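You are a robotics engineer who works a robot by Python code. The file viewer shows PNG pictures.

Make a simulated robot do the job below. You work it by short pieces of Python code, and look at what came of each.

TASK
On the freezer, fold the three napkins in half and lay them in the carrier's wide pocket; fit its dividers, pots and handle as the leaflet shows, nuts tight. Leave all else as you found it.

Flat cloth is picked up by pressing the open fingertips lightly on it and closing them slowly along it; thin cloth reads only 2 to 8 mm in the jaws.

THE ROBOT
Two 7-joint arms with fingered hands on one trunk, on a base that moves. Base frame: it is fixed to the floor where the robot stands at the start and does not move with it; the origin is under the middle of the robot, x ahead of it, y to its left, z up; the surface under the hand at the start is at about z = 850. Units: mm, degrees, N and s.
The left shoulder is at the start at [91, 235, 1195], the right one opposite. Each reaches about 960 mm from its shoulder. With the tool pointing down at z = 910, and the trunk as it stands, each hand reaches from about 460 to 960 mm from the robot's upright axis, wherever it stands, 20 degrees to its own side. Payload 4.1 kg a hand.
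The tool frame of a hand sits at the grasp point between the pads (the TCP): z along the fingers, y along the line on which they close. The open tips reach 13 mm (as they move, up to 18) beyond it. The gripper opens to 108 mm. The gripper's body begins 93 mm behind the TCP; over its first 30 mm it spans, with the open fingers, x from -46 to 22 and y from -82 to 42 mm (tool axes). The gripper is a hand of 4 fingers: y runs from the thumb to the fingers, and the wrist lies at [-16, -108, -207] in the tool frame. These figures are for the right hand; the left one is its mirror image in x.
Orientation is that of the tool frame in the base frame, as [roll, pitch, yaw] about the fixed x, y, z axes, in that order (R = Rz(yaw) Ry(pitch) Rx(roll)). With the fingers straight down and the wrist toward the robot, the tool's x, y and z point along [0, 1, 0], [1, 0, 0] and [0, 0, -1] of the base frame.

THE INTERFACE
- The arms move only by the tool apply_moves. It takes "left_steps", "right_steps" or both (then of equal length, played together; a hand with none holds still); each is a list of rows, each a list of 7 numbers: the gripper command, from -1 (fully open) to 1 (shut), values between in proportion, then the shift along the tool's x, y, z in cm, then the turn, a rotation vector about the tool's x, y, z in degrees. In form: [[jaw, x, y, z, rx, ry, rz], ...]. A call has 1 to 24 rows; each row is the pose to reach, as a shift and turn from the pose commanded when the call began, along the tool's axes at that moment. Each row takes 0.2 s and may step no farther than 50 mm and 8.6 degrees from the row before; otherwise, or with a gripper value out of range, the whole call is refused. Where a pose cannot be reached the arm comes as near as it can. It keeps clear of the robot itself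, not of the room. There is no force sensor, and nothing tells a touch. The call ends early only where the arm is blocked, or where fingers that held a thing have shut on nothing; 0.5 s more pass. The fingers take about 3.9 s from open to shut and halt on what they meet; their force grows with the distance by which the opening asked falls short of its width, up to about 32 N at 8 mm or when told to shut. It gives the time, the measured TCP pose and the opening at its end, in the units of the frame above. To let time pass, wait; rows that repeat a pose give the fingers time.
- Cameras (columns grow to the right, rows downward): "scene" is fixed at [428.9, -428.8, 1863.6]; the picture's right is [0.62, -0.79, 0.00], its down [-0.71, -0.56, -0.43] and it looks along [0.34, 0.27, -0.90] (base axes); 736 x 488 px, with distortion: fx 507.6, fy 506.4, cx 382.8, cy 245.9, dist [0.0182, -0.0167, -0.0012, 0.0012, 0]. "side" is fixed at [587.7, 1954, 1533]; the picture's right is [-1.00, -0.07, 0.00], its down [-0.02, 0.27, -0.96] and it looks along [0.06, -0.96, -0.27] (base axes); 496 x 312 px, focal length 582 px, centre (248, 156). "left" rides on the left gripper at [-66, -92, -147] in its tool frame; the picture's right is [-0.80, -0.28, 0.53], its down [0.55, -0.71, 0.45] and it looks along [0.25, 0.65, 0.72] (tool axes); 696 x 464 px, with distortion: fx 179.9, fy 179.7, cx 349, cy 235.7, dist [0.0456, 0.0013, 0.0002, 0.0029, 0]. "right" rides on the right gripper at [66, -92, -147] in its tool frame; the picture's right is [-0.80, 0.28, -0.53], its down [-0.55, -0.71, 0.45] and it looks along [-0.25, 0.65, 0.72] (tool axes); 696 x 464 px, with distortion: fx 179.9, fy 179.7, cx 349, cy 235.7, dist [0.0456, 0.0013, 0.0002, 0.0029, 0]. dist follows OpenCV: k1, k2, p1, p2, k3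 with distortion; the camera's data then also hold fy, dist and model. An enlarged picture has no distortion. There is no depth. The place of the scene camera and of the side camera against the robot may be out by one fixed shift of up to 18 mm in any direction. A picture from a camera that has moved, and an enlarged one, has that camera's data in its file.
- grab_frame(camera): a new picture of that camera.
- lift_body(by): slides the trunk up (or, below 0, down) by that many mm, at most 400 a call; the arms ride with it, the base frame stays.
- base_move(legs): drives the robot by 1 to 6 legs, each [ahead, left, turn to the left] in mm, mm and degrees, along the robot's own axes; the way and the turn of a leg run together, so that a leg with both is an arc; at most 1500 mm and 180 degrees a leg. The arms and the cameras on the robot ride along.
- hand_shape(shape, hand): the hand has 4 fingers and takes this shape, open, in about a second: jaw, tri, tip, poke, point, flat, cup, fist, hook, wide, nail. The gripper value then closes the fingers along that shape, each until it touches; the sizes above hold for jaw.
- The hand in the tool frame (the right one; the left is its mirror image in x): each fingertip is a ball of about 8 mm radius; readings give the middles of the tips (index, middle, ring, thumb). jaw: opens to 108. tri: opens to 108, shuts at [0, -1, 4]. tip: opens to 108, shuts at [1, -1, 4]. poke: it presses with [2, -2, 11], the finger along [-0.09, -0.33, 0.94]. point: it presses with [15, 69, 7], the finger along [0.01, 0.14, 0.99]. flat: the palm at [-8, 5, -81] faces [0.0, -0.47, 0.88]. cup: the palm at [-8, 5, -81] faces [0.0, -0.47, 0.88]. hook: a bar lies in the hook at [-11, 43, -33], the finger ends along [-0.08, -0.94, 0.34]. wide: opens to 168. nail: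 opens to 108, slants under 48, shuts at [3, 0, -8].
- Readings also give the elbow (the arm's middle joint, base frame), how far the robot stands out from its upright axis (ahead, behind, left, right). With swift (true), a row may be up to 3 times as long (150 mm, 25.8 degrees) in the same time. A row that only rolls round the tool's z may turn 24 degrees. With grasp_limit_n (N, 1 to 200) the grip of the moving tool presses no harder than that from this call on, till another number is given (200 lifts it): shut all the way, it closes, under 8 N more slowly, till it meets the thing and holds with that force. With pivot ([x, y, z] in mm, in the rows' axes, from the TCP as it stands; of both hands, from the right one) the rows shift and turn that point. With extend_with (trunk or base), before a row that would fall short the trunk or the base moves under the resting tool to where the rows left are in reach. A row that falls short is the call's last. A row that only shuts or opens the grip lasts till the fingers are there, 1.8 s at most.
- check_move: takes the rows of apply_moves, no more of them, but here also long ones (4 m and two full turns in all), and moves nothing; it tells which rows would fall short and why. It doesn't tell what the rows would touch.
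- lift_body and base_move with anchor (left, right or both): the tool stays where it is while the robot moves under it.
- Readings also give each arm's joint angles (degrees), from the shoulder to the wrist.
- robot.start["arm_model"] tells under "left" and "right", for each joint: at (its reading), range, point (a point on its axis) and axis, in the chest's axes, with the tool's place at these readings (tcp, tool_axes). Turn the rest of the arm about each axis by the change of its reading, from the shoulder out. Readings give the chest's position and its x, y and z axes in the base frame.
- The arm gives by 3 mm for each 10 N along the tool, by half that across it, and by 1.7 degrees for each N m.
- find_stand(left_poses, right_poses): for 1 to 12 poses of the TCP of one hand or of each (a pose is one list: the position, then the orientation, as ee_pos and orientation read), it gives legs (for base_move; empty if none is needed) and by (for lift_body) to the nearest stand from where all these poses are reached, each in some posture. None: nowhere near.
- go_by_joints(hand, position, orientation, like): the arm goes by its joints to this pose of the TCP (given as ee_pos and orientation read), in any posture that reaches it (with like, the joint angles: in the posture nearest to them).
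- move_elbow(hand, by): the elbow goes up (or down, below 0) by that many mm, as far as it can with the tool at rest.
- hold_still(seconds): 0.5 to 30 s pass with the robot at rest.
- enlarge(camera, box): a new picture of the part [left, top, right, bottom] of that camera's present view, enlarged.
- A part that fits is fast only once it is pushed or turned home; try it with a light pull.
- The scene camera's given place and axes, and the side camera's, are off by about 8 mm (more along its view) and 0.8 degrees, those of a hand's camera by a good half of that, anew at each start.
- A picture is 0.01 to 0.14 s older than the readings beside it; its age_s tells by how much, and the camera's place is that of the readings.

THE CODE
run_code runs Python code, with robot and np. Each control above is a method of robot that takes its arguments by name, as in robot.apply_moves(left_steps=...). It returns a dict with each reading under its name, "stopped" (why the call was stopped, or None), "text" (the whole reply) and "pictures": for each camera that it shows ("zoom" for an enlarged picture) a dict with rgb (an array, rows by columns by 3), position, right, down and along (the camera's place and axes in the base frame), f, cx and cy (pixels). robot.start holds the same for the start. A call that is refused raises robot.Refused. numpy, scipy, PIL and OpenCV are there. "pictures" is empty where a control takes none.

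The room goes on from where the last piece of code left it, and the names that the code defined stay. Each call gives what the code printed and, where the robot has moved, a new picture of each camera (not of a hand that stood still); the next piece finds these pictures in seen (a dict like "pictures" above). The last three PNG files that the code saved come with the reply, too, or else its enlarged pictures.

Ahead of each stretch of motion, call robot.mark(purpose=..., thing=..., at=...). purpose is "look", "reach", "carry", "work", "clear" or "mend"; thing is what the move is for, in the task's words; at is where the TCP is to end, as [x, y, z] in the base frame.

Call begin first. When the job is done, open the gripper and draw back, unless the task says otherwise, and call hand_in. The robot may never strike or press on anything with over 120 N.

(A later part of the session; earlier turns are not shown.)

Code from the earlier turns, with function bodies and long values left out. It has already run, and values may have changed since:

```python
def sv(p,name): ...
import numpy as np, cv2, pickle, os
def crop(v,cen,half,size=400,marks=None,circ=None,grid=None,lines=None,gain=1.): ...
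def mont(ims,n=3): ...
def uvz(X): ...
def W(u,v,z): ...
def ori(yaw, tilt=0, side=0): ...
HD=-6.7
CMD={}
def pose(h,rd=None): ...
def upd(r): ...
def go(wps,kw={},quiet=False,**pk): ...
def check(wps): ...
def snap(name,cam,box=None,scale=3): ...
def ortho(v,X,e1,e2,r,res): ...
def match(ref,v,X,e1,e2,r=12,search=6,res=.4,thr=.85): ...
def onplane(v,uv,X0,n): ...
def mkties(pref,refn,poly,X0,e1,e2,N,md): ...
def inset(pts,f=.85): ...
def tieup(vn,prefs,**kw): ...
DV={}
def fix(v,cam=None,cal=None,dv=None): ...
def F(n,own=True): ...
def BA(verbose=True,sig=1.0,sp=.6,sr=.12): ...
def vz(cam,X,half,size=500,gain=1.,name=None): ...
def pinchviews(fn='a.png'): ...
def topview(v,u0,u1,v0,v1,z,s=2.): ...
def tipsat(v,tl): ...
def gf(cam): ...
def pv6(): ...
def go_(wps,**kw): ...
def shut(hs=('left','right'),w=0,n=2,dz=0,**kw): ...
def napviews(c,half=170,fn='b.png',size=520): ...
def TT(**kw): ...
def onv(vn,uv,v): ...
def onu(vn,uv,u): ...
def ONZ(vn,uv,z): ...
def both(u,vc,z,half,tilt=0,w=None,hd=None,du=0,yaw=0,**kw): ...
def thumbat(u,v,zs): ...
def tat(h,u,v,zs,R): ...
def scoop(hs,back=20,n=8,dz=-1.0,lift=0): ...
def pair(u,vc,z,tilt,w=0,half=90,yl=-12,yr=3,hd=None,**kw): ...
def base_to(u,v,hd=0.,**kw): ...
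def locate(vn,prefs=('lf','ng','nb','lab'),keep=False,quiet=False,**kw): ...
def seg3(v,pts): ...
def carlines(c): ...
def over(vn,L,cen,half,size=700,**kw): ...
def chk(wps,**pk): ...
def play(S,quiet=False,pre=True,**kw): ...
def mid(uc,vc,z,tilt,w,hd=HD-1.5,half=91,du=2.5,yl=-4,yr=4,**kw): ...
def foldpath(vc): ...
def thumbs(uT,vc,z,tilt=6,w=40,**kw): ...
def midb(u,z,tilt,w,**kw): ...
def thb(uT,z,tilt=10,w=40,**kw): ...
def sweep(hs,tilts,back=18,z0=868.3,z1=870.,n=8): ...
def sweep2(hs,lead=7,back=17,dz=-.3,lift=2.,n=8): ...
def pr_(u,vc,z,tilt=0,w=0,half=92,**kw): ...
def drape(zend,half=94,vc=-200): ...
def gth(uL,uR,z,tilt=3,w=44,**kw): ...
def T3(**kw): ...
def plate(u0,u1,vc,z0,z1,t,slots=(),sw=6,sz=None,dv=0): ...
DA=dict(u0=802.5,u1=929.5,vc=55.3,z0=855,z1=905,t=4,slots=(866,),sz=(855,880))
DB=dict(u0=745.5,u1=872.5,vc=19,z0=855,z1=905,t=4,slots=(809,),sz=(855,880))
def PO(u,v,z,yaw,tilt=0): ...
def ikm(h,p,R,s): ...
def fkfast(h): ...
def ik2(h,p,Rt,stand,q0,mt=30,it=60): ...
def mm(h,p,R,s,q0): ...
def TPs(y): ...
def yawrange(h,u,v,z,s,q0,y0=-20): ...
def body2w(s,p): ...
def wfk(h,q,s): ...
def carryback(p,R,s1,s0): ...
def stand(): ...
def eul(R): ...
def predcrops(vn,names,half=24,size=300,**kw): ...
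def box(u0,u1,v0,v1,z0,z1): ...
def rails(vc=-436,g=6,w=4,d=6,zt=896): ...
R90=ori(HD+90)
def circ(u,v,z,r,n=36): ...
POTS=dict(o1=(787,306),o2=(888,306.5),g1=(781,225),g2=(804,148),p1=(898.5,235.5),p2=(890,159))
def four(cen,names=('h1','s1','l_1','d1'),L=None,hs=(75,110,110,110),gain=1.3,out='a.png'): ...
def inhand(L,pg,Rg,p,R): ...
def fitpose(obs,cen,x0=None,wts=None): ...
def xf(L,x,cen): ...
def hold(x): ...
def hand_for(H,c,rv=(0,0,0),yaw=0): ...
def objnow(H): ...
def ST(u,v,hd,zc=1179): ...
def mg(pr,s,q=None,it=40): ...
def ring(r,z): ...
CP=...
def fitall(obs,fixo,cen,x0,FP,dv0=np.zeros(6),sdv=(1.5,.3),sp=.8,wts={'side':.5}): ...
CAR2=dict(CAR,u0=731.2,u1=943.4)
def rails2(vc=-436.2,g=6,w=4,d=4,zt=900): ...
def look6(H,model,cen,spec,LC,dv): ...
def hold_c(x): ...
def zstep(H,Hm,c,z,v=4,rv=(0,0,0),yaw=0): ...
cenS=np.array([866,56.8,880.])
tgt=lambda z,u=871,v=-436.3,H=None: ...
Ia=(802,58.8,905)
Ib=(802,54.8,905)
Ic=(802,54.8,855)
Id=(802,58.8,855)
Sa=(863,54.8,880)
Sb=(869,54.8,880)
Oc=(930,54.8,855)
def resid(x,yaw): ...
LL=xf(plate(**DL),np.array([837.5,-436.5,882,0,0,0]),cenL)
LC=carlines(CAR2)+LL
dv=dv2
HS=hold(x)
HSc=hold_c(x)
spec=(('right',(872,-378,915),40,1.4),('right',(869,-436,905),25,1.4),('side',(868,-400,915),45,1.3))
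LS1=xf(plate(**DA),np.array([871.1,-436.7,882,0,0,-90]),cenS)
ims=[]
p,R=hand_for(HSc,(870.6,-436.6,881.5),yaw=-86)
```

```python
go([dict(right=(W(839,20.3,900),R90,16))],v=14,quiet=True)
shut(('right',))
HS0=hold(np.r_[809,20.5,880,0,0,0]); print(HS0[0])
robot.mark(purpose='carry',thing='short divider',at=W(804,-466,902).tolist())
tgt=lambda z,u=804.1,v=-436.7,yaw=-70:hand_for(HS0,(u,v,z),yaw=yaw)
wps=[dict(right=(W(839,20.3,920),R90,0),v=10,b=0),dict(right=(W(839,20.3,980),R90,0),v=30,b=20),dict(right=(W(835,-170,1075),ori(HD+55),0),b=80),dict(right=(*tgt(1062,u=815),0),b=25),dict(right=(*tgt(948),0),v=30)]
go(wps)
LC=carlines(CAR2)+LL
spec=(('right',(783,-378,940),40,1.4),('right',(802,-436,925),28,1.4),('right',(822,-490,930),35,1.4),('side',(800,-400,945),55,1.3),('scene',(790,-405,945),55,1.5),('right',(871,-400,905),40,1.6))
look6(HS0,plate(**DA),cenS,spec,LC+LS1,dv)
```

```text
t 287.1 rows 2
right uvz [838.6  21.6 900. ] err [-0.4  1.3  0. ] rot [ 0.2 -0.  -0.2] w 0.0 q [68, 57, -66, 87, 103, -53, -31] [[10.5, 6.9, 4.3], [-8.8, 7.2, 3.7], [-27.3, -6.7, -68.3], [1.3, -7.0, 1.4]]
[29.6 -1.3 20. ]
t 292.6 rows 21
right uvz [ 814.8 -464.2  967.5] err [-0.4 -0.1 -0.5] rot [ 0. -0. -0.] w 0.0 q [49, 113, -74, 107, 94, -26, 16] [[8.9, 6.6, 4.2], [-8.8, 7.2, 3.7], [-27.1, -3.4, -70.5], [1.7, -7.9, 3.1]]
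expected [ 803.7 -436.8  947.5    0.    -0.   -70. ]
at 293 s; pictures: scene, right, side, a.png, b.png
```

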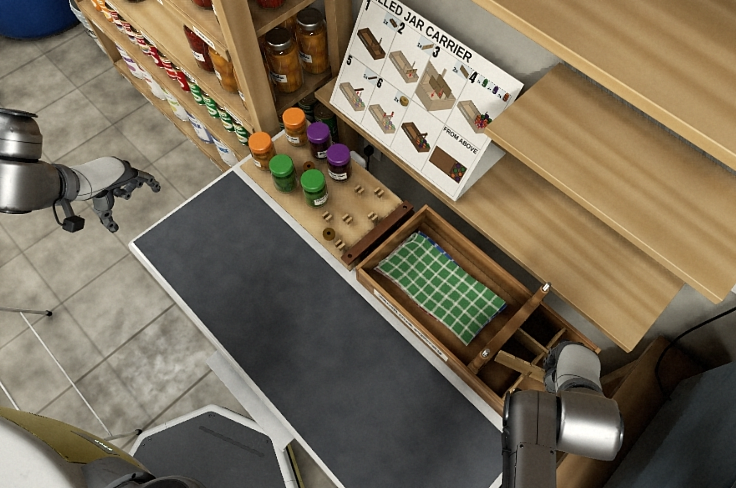

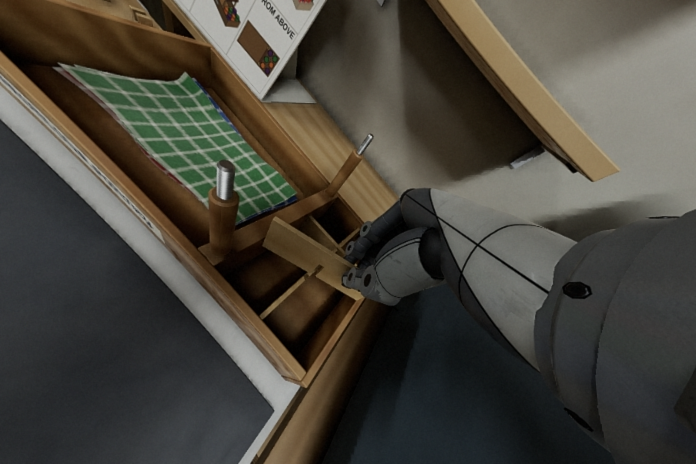

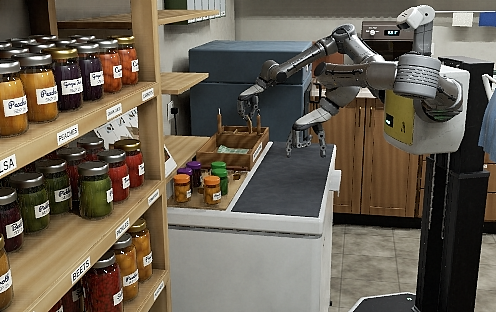

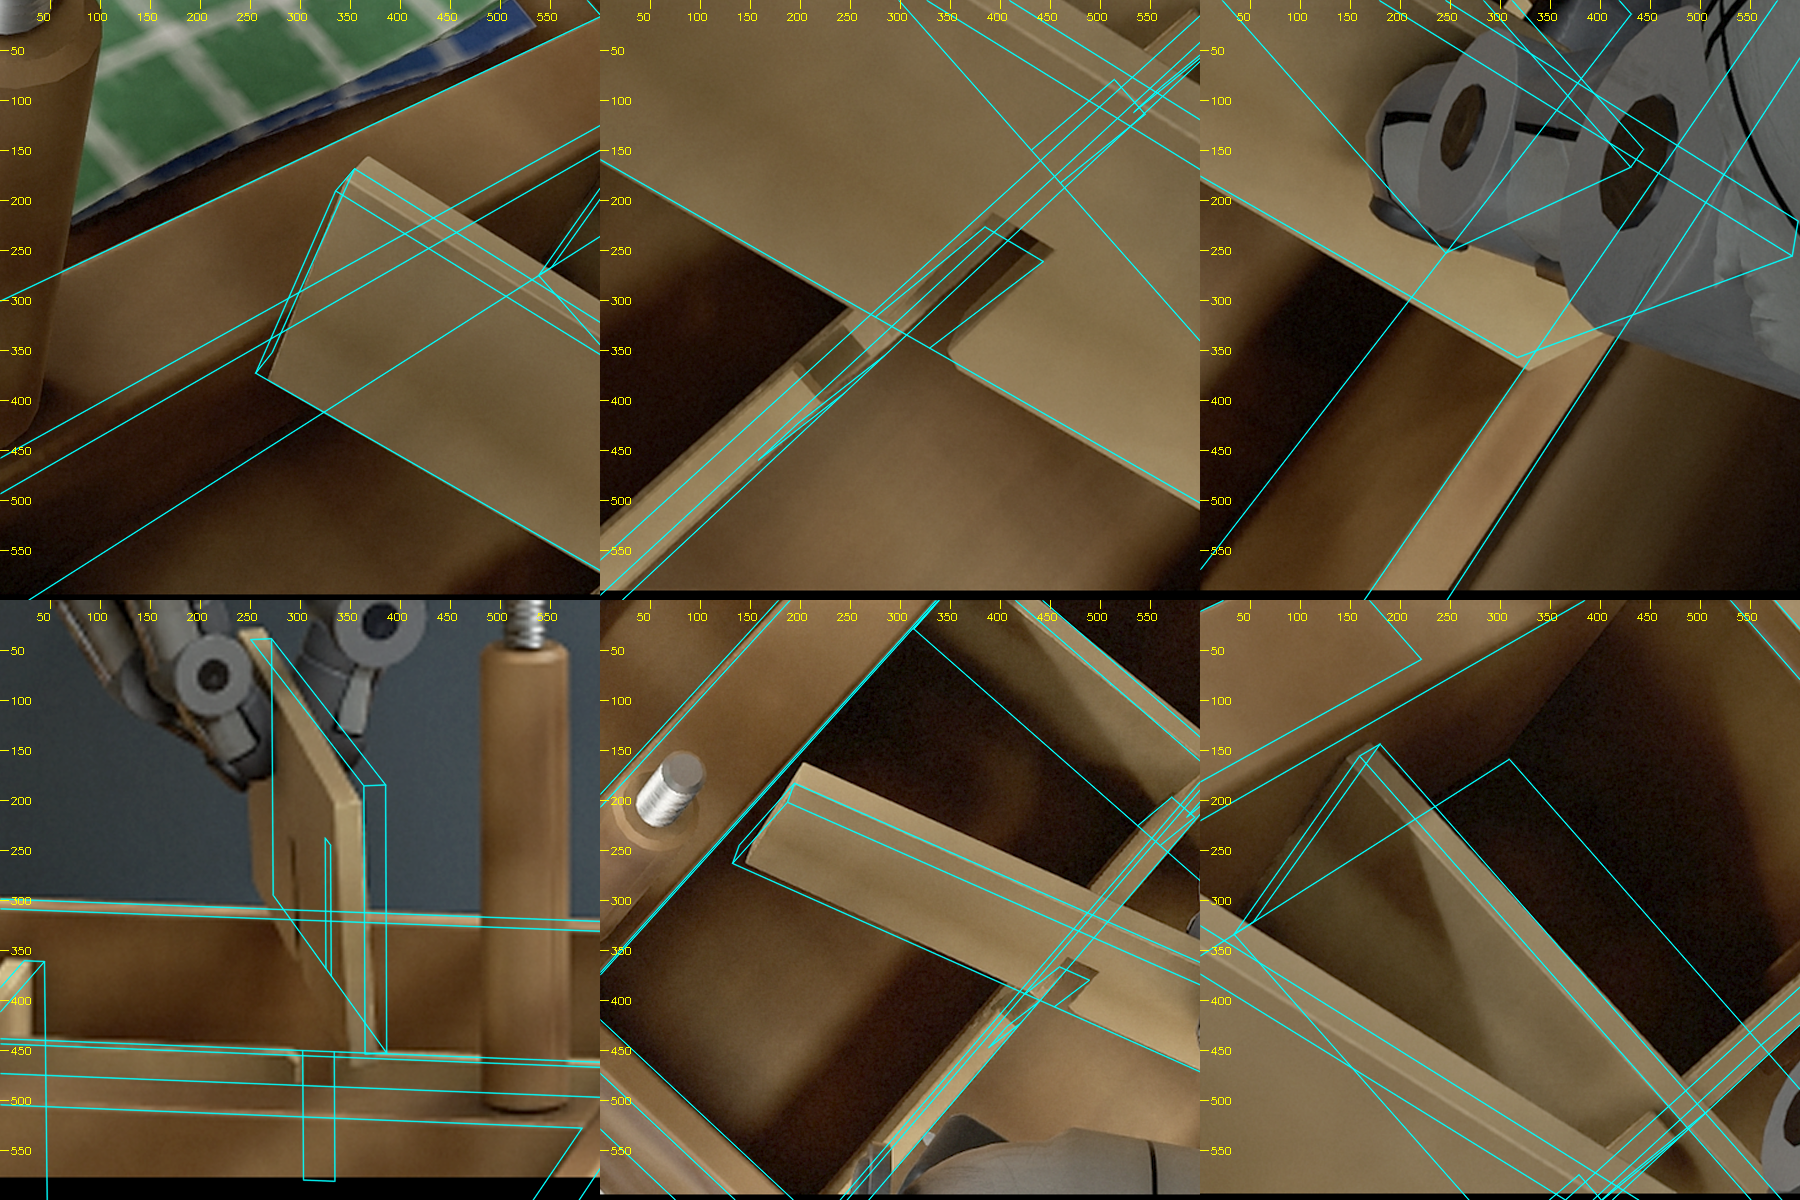

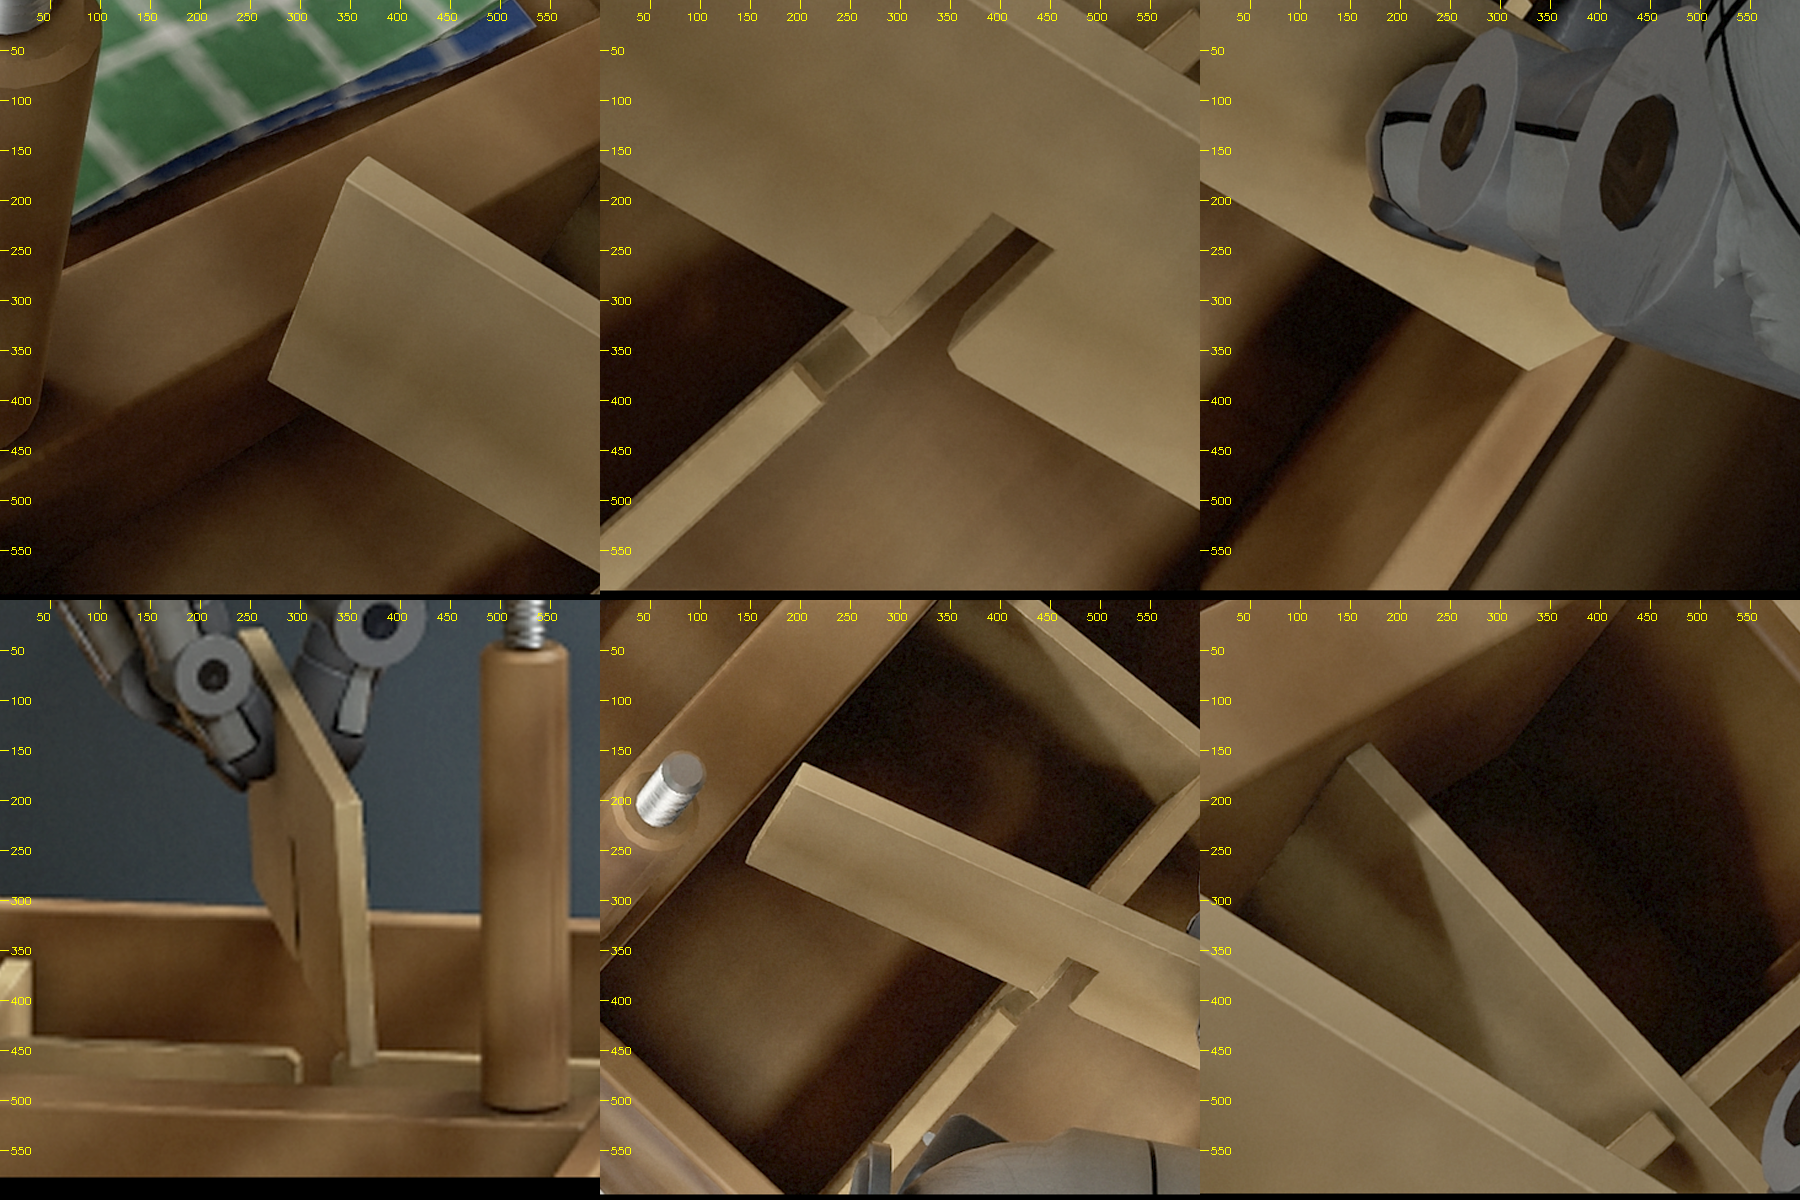

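```python
Oa=(930,58.8,905);Ob=(930,54.8,905);Od=(930,58.8,855)
obs=[('y0',Ia,(368,156)),('y0',Ib,(347,179)),('y0',Ic,(268,380)),('y1',Sa,(392,212)),('y1',Sb,(455,250)),('y2',Oc,(329,371)),
('y3',Ia,(335,203)),('y3',Ib,(360,200)),('y3',Id,(349,466)),('y3',Ic,(376,464)),('y3',Oa,(238,32)),('y3',Ob,(263,30)),
('y4',Ia,(203,162)),('y4',Ib,(196,182)),('y4',Ic,(146,262)),('y4',Sa,(468,358)),('y4',Sb,(499,372))]
CP.update(n1=(807.3,-434.6,904.6),n2=(807.3,-439,904.6),n3=(799.1,-434.5,907),n4=(799.1,-438.8,907),s1a=(872.6,-372.9,907),s1b=(868.4,-372.9,907))
fo=[('y1','n1',(243,328)),('y1','n2',(271,358)),('y1','n3',(193,368)),('y1','n4',(222,401)),('y5','s1a',(168,143)),('y5','s1b',(146,158))]
x,dv2,_=fitall(obs,fo,cenS,[806,-436,947,0,0,-70],CP,sp=.5,dv0=dv,sdv=(1,.3))
print(resid(x,-70)); print([np.round(xf([[q]],x,cenS)[0][0],1).tolist() for q in (Ia,Ic,Oc,(866,56.8,855))])
```

```text
pose [ 806.2 -437.4  946.9   -4.5    0.4  -71.5] dv [ 0.1 -0.1  1.4] [ 0.3 -0.3 -0.3]
res [[-0.1, 0.1], [0.3, -0.3], [-0.0, -0.2], [0.1, 0.3], [-0.3, -0.0], [0.2, -0.3], [-0.1, -0.0], [-0.4, 0.1], [0.2, 0.1], [-0.3, 0.1], [0.1, -0.2], [-0.3, -0.2], [-0.0, 0.3], [-0.0, -0.1], [-0.4, -0.1], [0.2, 0.4], [-0.0, 0.3], [-0.0, 0.0], [-0.0, 0.1], [-0.0, 0.2], [-0.0, 0.2], [0.0, 0.0], [0.1, -0.1]]
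{'n1': [807.4, -434.6, 904.7], 'n2': [807.5, -438.8, 904.7], 'n3': [799.3, -434.3, 907.1], 'n4': [799.3, -438.6, 907.1], 's1a': [872.6, -372.8, 907.0], 's1b': [868.3, -372.9, 906.9]}
[-3.2  2.8 -1.5]
[[788.9, -374.8, 969.3], [782.7, -378.8, 919.7], [823.4, -500.1, 924.5], [804.9, -438.8, 922.0]]
at 293 s; pictures: none, as the robot has not moved
```

```python
dv=dv2; HS=hold(x); HSc=hold_c(x); SC=(804.3,-436.7)
def errz(): return uvz(pose('right')[0]-CMD['right'][0])[2]
go([dict(right=(*hand_for(HSc,(*SC,944.5),yaw=-70),0),b=0),dict(right=(*hand_for(HSc,(*SC,936),yaw=-70),0))],wr=2.2,v=4)
if errz()<.8:
    robot.mark(purpose='work',thing='short divider',at=hand_for(HSc,(*SC,882),yaw=-90)[0].tolist())
    go([dict(right=(*hand_for(HSc,(*SC,933),yaw=-84),0),b=0),dict(right=(*hand_for(HSc,(*SC,922),yaw=-88),0),b=0),dict(right=(*hand_for(HSc,(*SC,911),yaw=-88),0))],wr=3.5,v=4)
spec=(('right',(802,-378,915),40,1.5),('right',(802,-436,905),25,1.5),('right',(803,-490,905),35,1.5),('side',(802,-400,915),45,1.3),('scene',(802,-405,915),50,1.5),('right',(871,-400,905),40,1.6))
look6(HS,plate(**DA),cenS,spec,LC,dv)
```

```text
t 294.3 rows 6
right uvz [ 812.7 -463.6  955.5] err [-0.4  0.7 -0.5] rot [-0.1  0.2 -0.1] w 0.0 q [48, 113, -76, 107, 100, -19, 10] [[8.9, 6.6, 4.2], [-8.8, 7.2, 3.7], [-27.1, -3.4, -70.5], [1.7, -7.9, 3.1]]
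t 297.1 rows 11
right uvz [ 803.9 -465.2  930.8] err [-0.3  0.5 -0.2] rot [ 0.1  0.2 -0.2] w 0.0 q [44, 114, -82, 112, 43, -18, 77] [[8.9, 6.6, 4.2], [-8.8, 7.2, 3.7], [-27.1, -3.4, -70.5], [1.7, -7.9, 3.1]]
expected [ 804.4 -436.2  911.4   -0.1    0.3  -88.2]
at 297 s; pictures: scene, right, side, a.png, b.png
```

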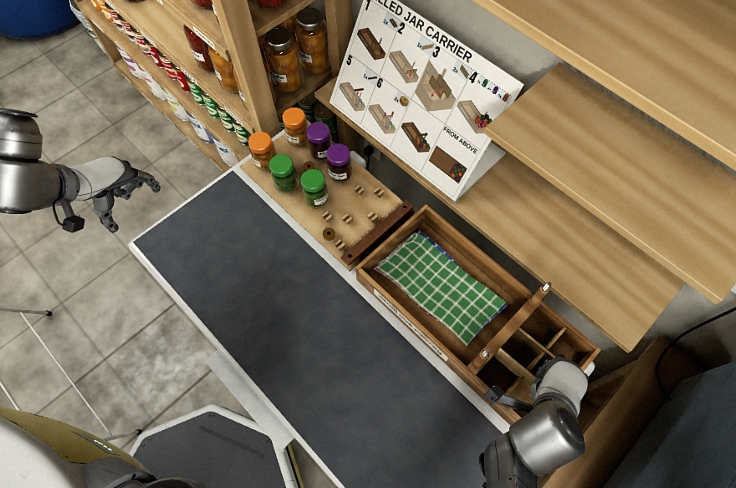

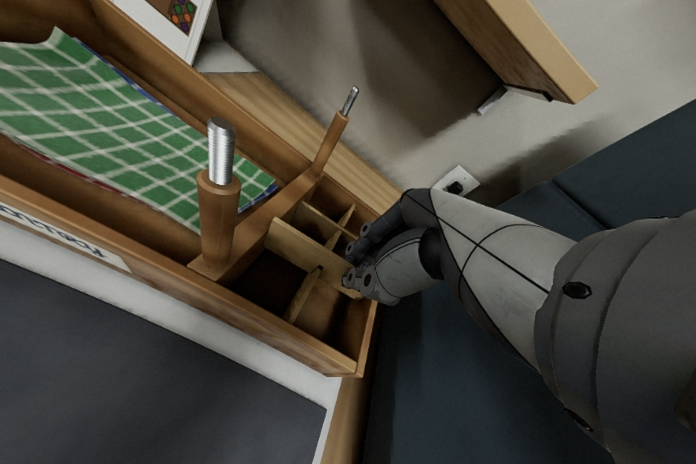

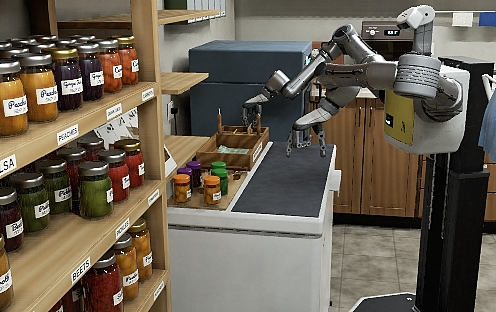

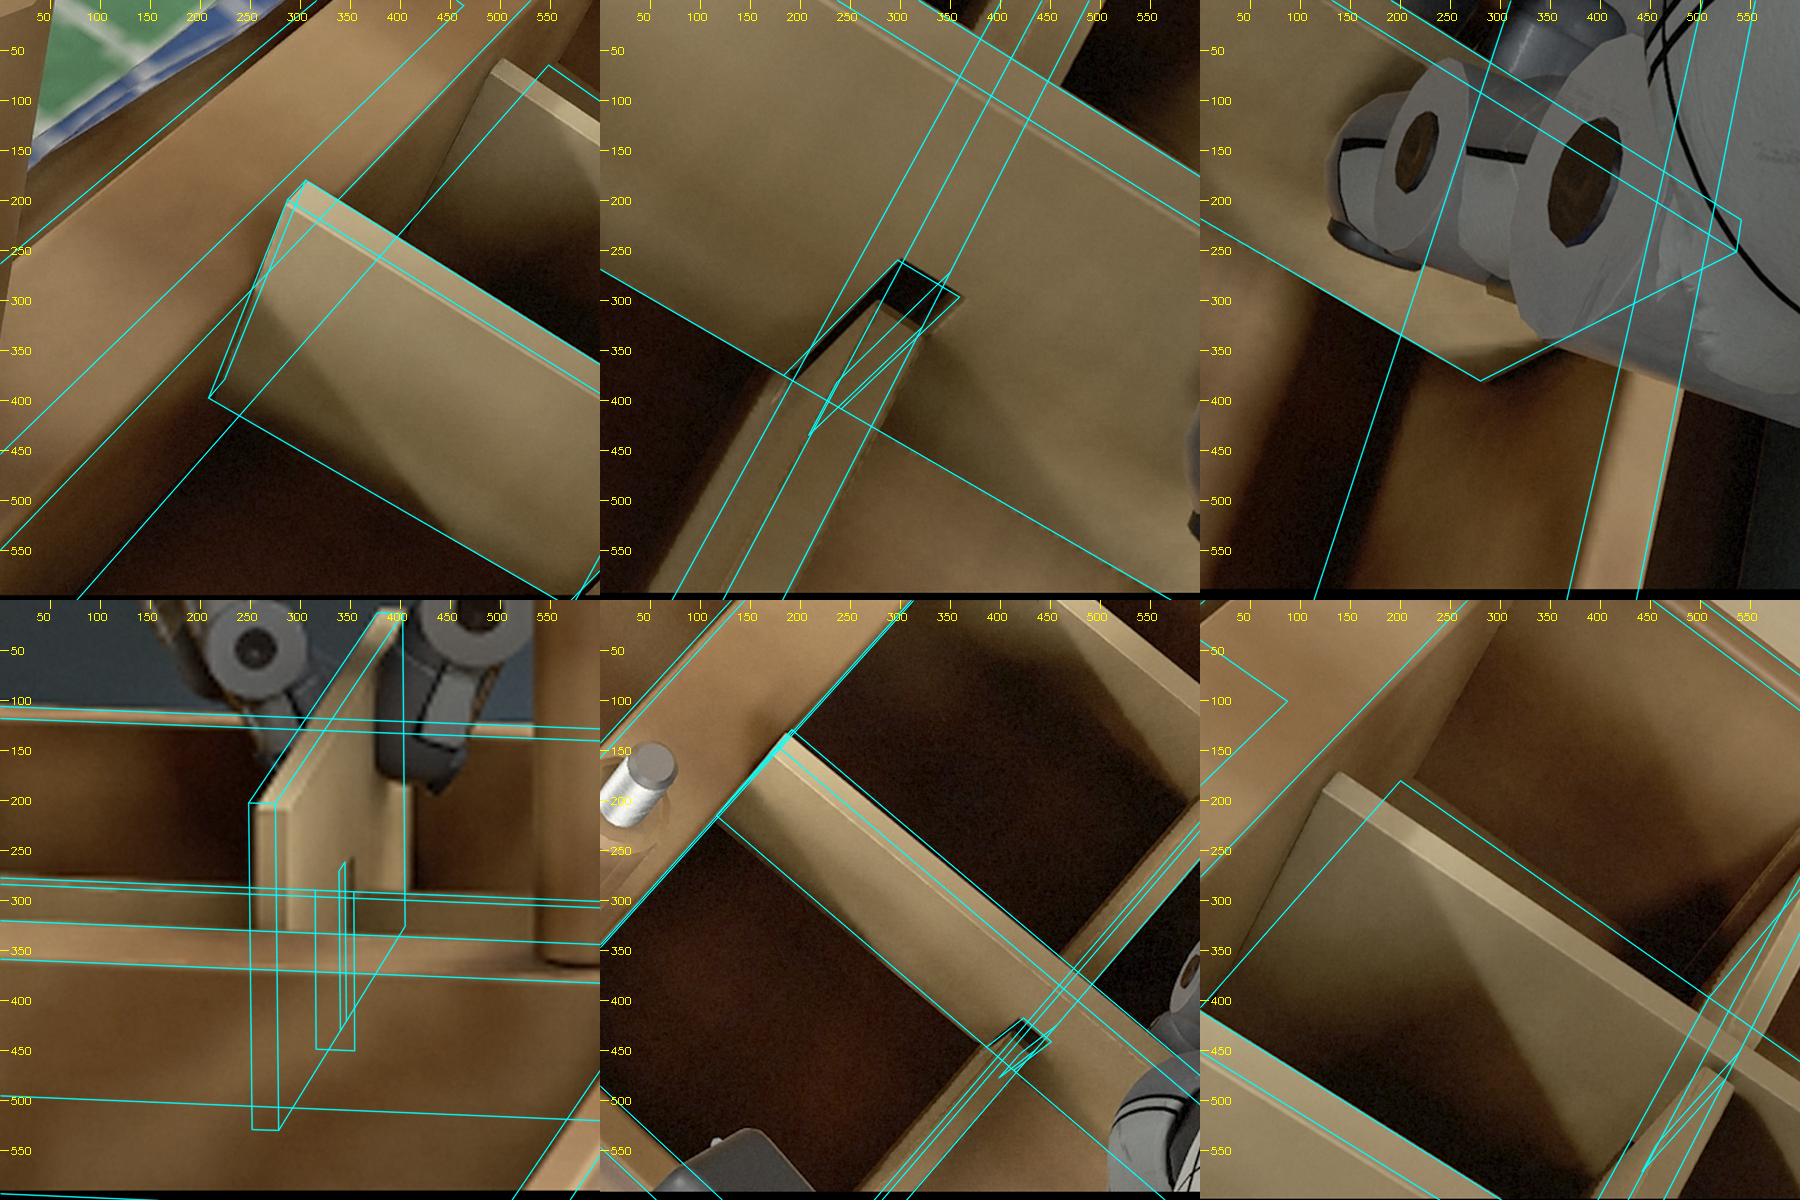

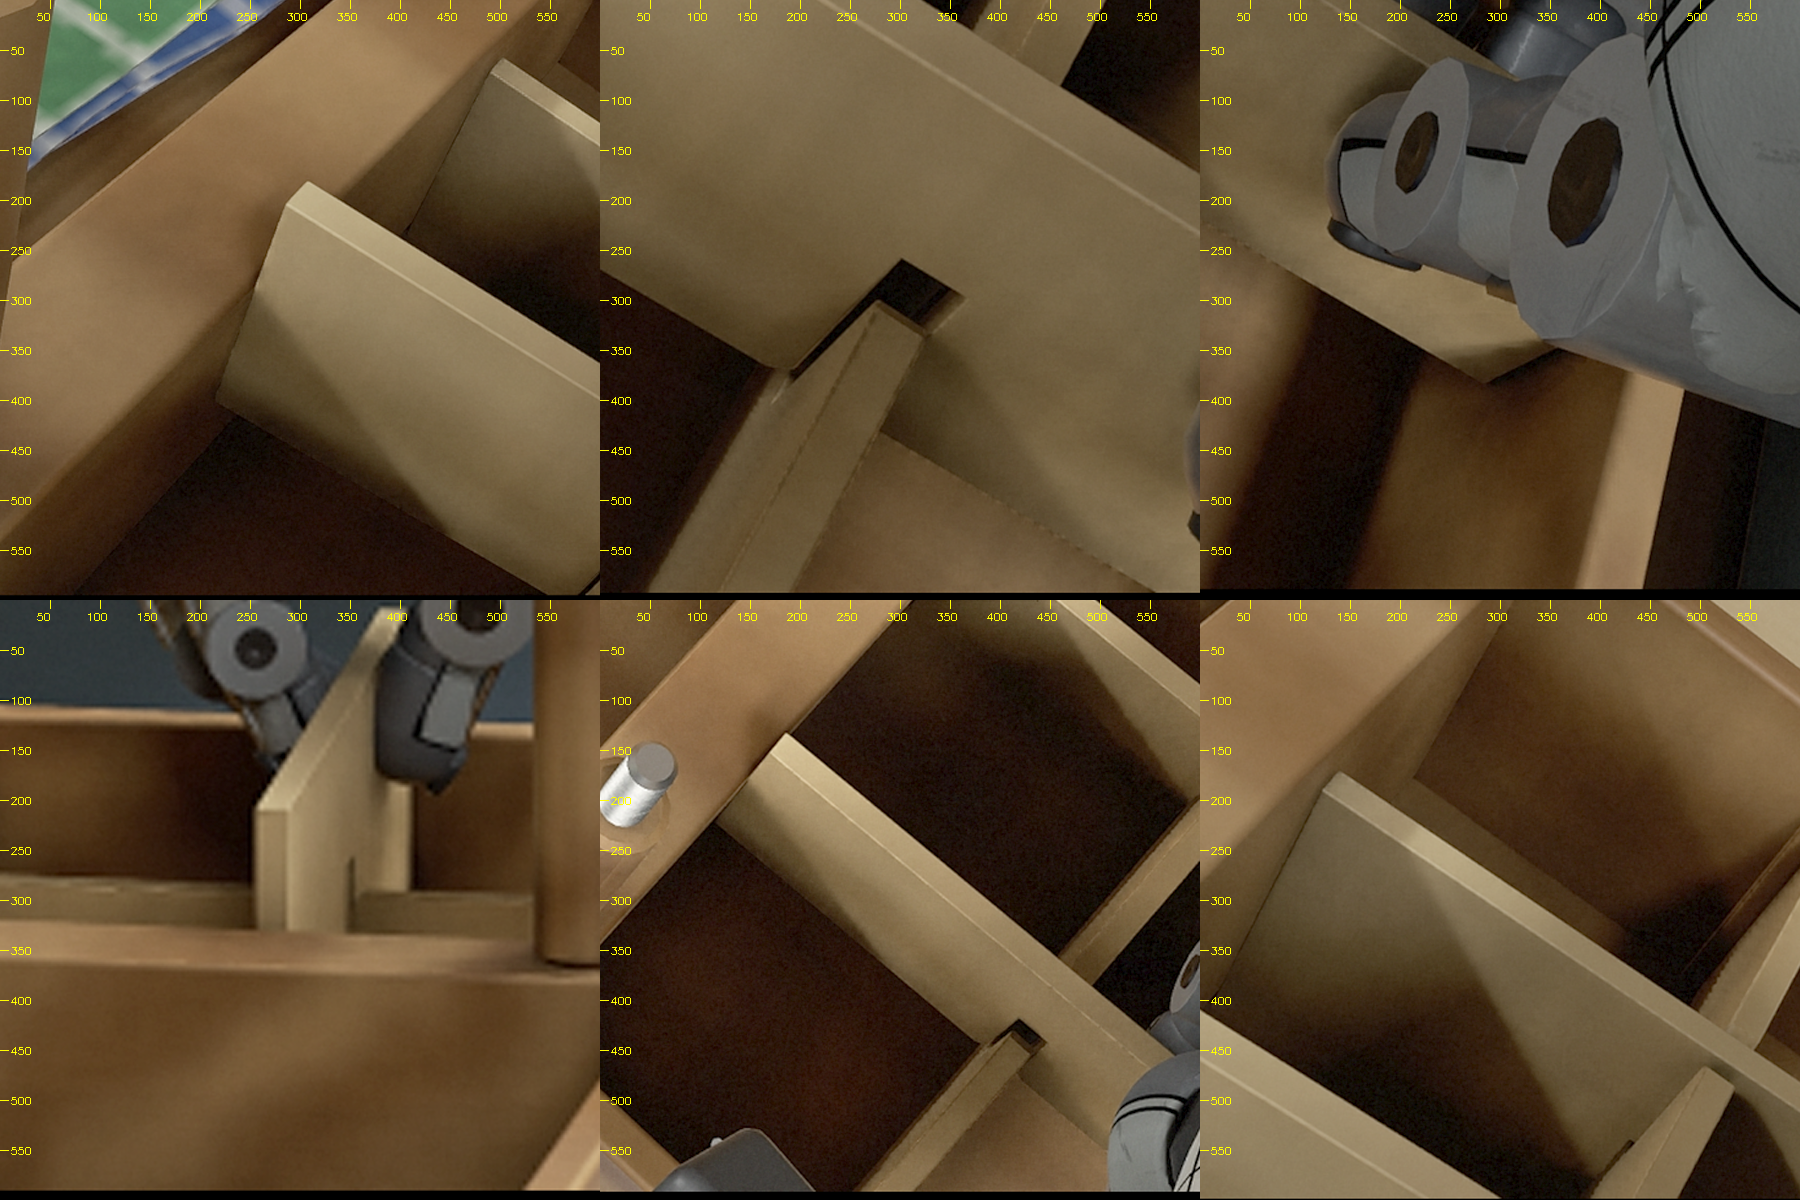

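```python
SC=(805.3,-436.8)
go([dict(right=(*hand_for(HSc,(*SC,909),yaw=-88),0),b=0),dict(right=(*hand_for(HSc,(*SC,901.5),yaw=-88),0))],v=3)
if errz()<.8:
    go([dict(right=(*hand_for(HSc,(*SC,884),yaw=-89.7),0),b=0,v=6),dict(right=(*hand_for(HSc,(*SC,873),yaw=-89.7),0))],v=4)
LS2=xf(plate(**DA),np.array([804.3,-436.7,882,0,0,-90]),cenS)
ims=[]
for cam,q,h,g in (('right',(804,-385,900),35,1.6),('right',(804,-436,900),25,1.6),('scene',(810,-420,905),60,1.8)):
    n='y%d'%len(ims); vz(cam,W(*q),h,size=600,name=n,gain=g); DV[n]=dv if cam=='right' else None; v=F(n); ims.append(crop(v,(300,300),300,600,lines=[seg3(v,l) for l in LS2+LL]))
sv(mont(ims,3),'a.png')
```

```text
t 298.6 rows 5
right uvz [ 804.8 -465.3  920.7] err [-0.4  0.5 -0.8] rot [ 0.1  0.3 -0.2] w 0.0 q [43, 112, -83, 111, 40, -17, 80] [[8.9, 6.6, 4.2], [-8.8, 7.2, 3.7], [-27.1, -3.4, -70.5], [1.7, -7.9, 3.1]]
t 300.5 rows 7
right uvz [ 804.  -465.4  900.9] err [-0.3  0.4  7.9] rot [ 0.1 -0.5  0.2] w 0.0 q [41, 110, -85, 109, 27, -16, 93] [[9.5, 5.5, 4.2], [-9.2, 7.7, 3.0], [-27.1, -3.4, -70.5], [1.7, -7.9, 3.1]]
at 300 s; pictures: scene, right, side, a.png
```

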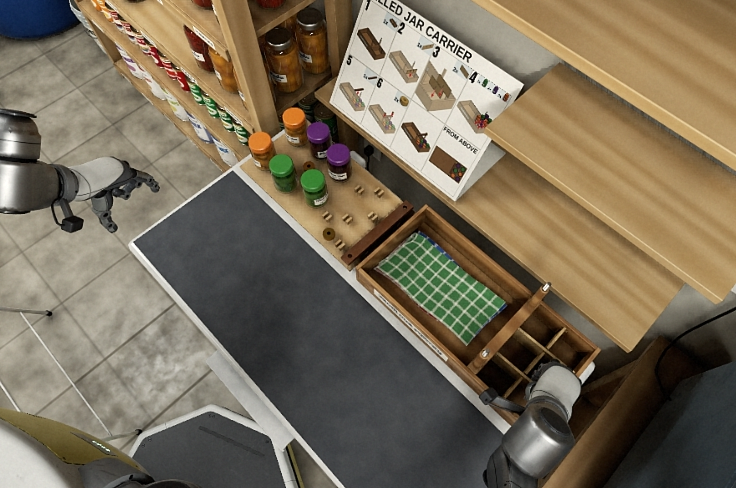

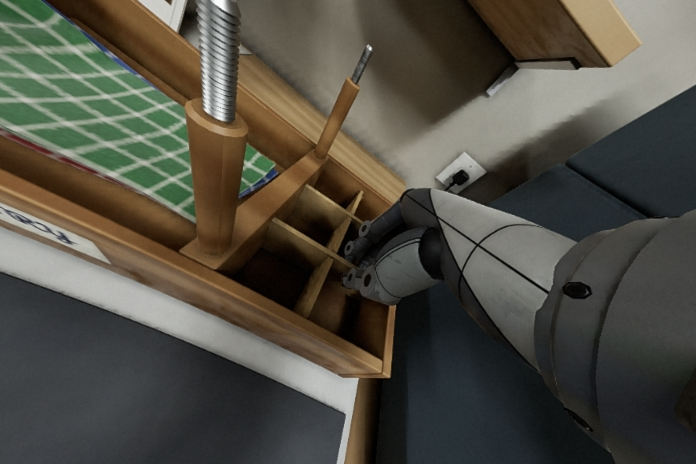

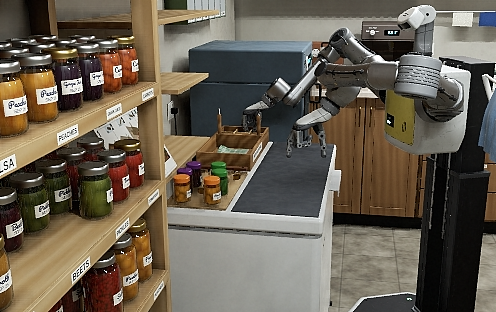

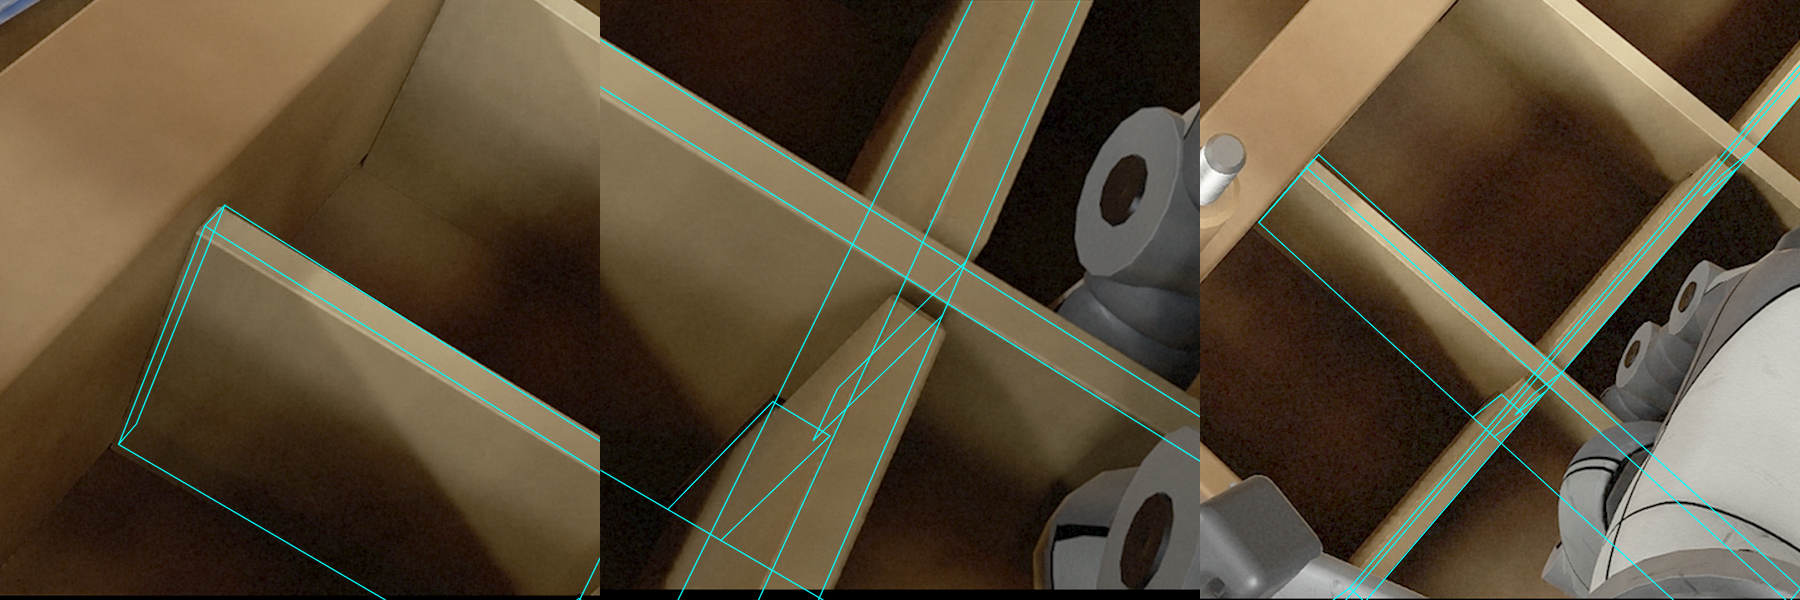

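```python
def potlines(u,v,z0=855,rb=27,rl=25.5): return circ(u,v,z0+84,rl-2)+circ(u,v,z0+82,rl)+circ(u,v,z0+70,rl)+circ(u,v,z0+2,rb)+circ(u,v,z0+58,rb)
ims=[]
for k in POTS:
    n='P'+k; vz('scene',W(*POTS[k],905),52,size=600,name=n,gain=1.3); v=F(n); ims.append(crop(v,(300,300),300,600,lines=[seg3(v,l) for l in potlines(*POTS[k])]))
sv(mont(ims,3),'a.png')
vz('side',W(840,230,900),110,size=1200,name='Pd',gain=1.3); v=F('Pd'); sv(crop(v,(600,600),600,1200,lines=[seg3(v,l) for k in('o1','o2') for l in potlines(*POTS[k])]),'b.png')
CELL=dict(FI=(904.6,-403.6),FO=(904.6,-470),MI=(837.7,-403.6),MO=(837.7,-470),NI=(770.6,-403.6),NO=(770.6,-470))
s=stand(); q0=np.array([50,100,-70,100,80,-40,20.])
for k in CELL:
    print(k,[(y,ik2('right',*PO(*CELL[k],943,y),s,q0)[0].round().astype(int)[[4,5,6]].tolist()) for y in(-45,-10,15,45,70)])
q0=np.array([70,59,-65,88,104,-55,-30.])
for k in POTS: print(k,[(y,mg(PO(*POTS[k],941,y),s,q0),mg(PO(*POTS[k],1040,y),s,q0)) for y in(0,20,45,70)])
```

```text
FI [(-45, [55, -76, 100]), (-10, [59, -48, 68]), (15, [81, -36, 28]), (45, [119, -47, -33]), (70, [128, -70, -66])]
FO [(-45, [57, -68, 95]), (-10, [66, -41, 60]), (15, [95, -34, 12]), (45, [127, -53, -46]), (70, [128, -80, -77])]
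MI [(-45, [54, -76, 109]), (-10, [53, -46, 79]), (15, [72, -30, 41]), (45, [120, -37, -28]), (70, [134, -59, -63])]
MO [(-45, [55, -67, 104]), (-10, [58, -37, 72]), (15, [88, -26, 23]), (45, [133, -43, -44]), (70, [137, -67, -72])]
NI [(-45, [52, -76, 116]), (-10, [45, -43, 90]), (15, [58, -23, 56]), (45, [120, -29, -25]), (70, [140, -50, -63])]
NO [(-45, [52, -65, 112]), (-10, [47, -32, 85]), (15, [76, -17, 37]), (45, [137, -35, -46]), (70, [145, -58, -73])]
o1 [(0, 30, 26), (20, 41, 38), (45, 48, 51), (70, 49, 52)]
o2 [(0, -5, -4), (20, 33, 36), (45, 37, 38), (70, -13, -12)]
g1 [(0, 24, 23), (20, 38, 35), (45, 52, 51), (70, 56, 56)]
g2 [(0, 26, 23), (20, 40, 37), (45, 45, 44), (70, 51, 50)]
p1 [(0, 42, 37), (20, 48, 48), (45, 52, 54), (70, 43, 43)]
p2 [(0, 37, 33), (20, 50, 46), (45, 65, 58), (70, 63, 57)]
at 300 s; pictures: a.png, b.png
```

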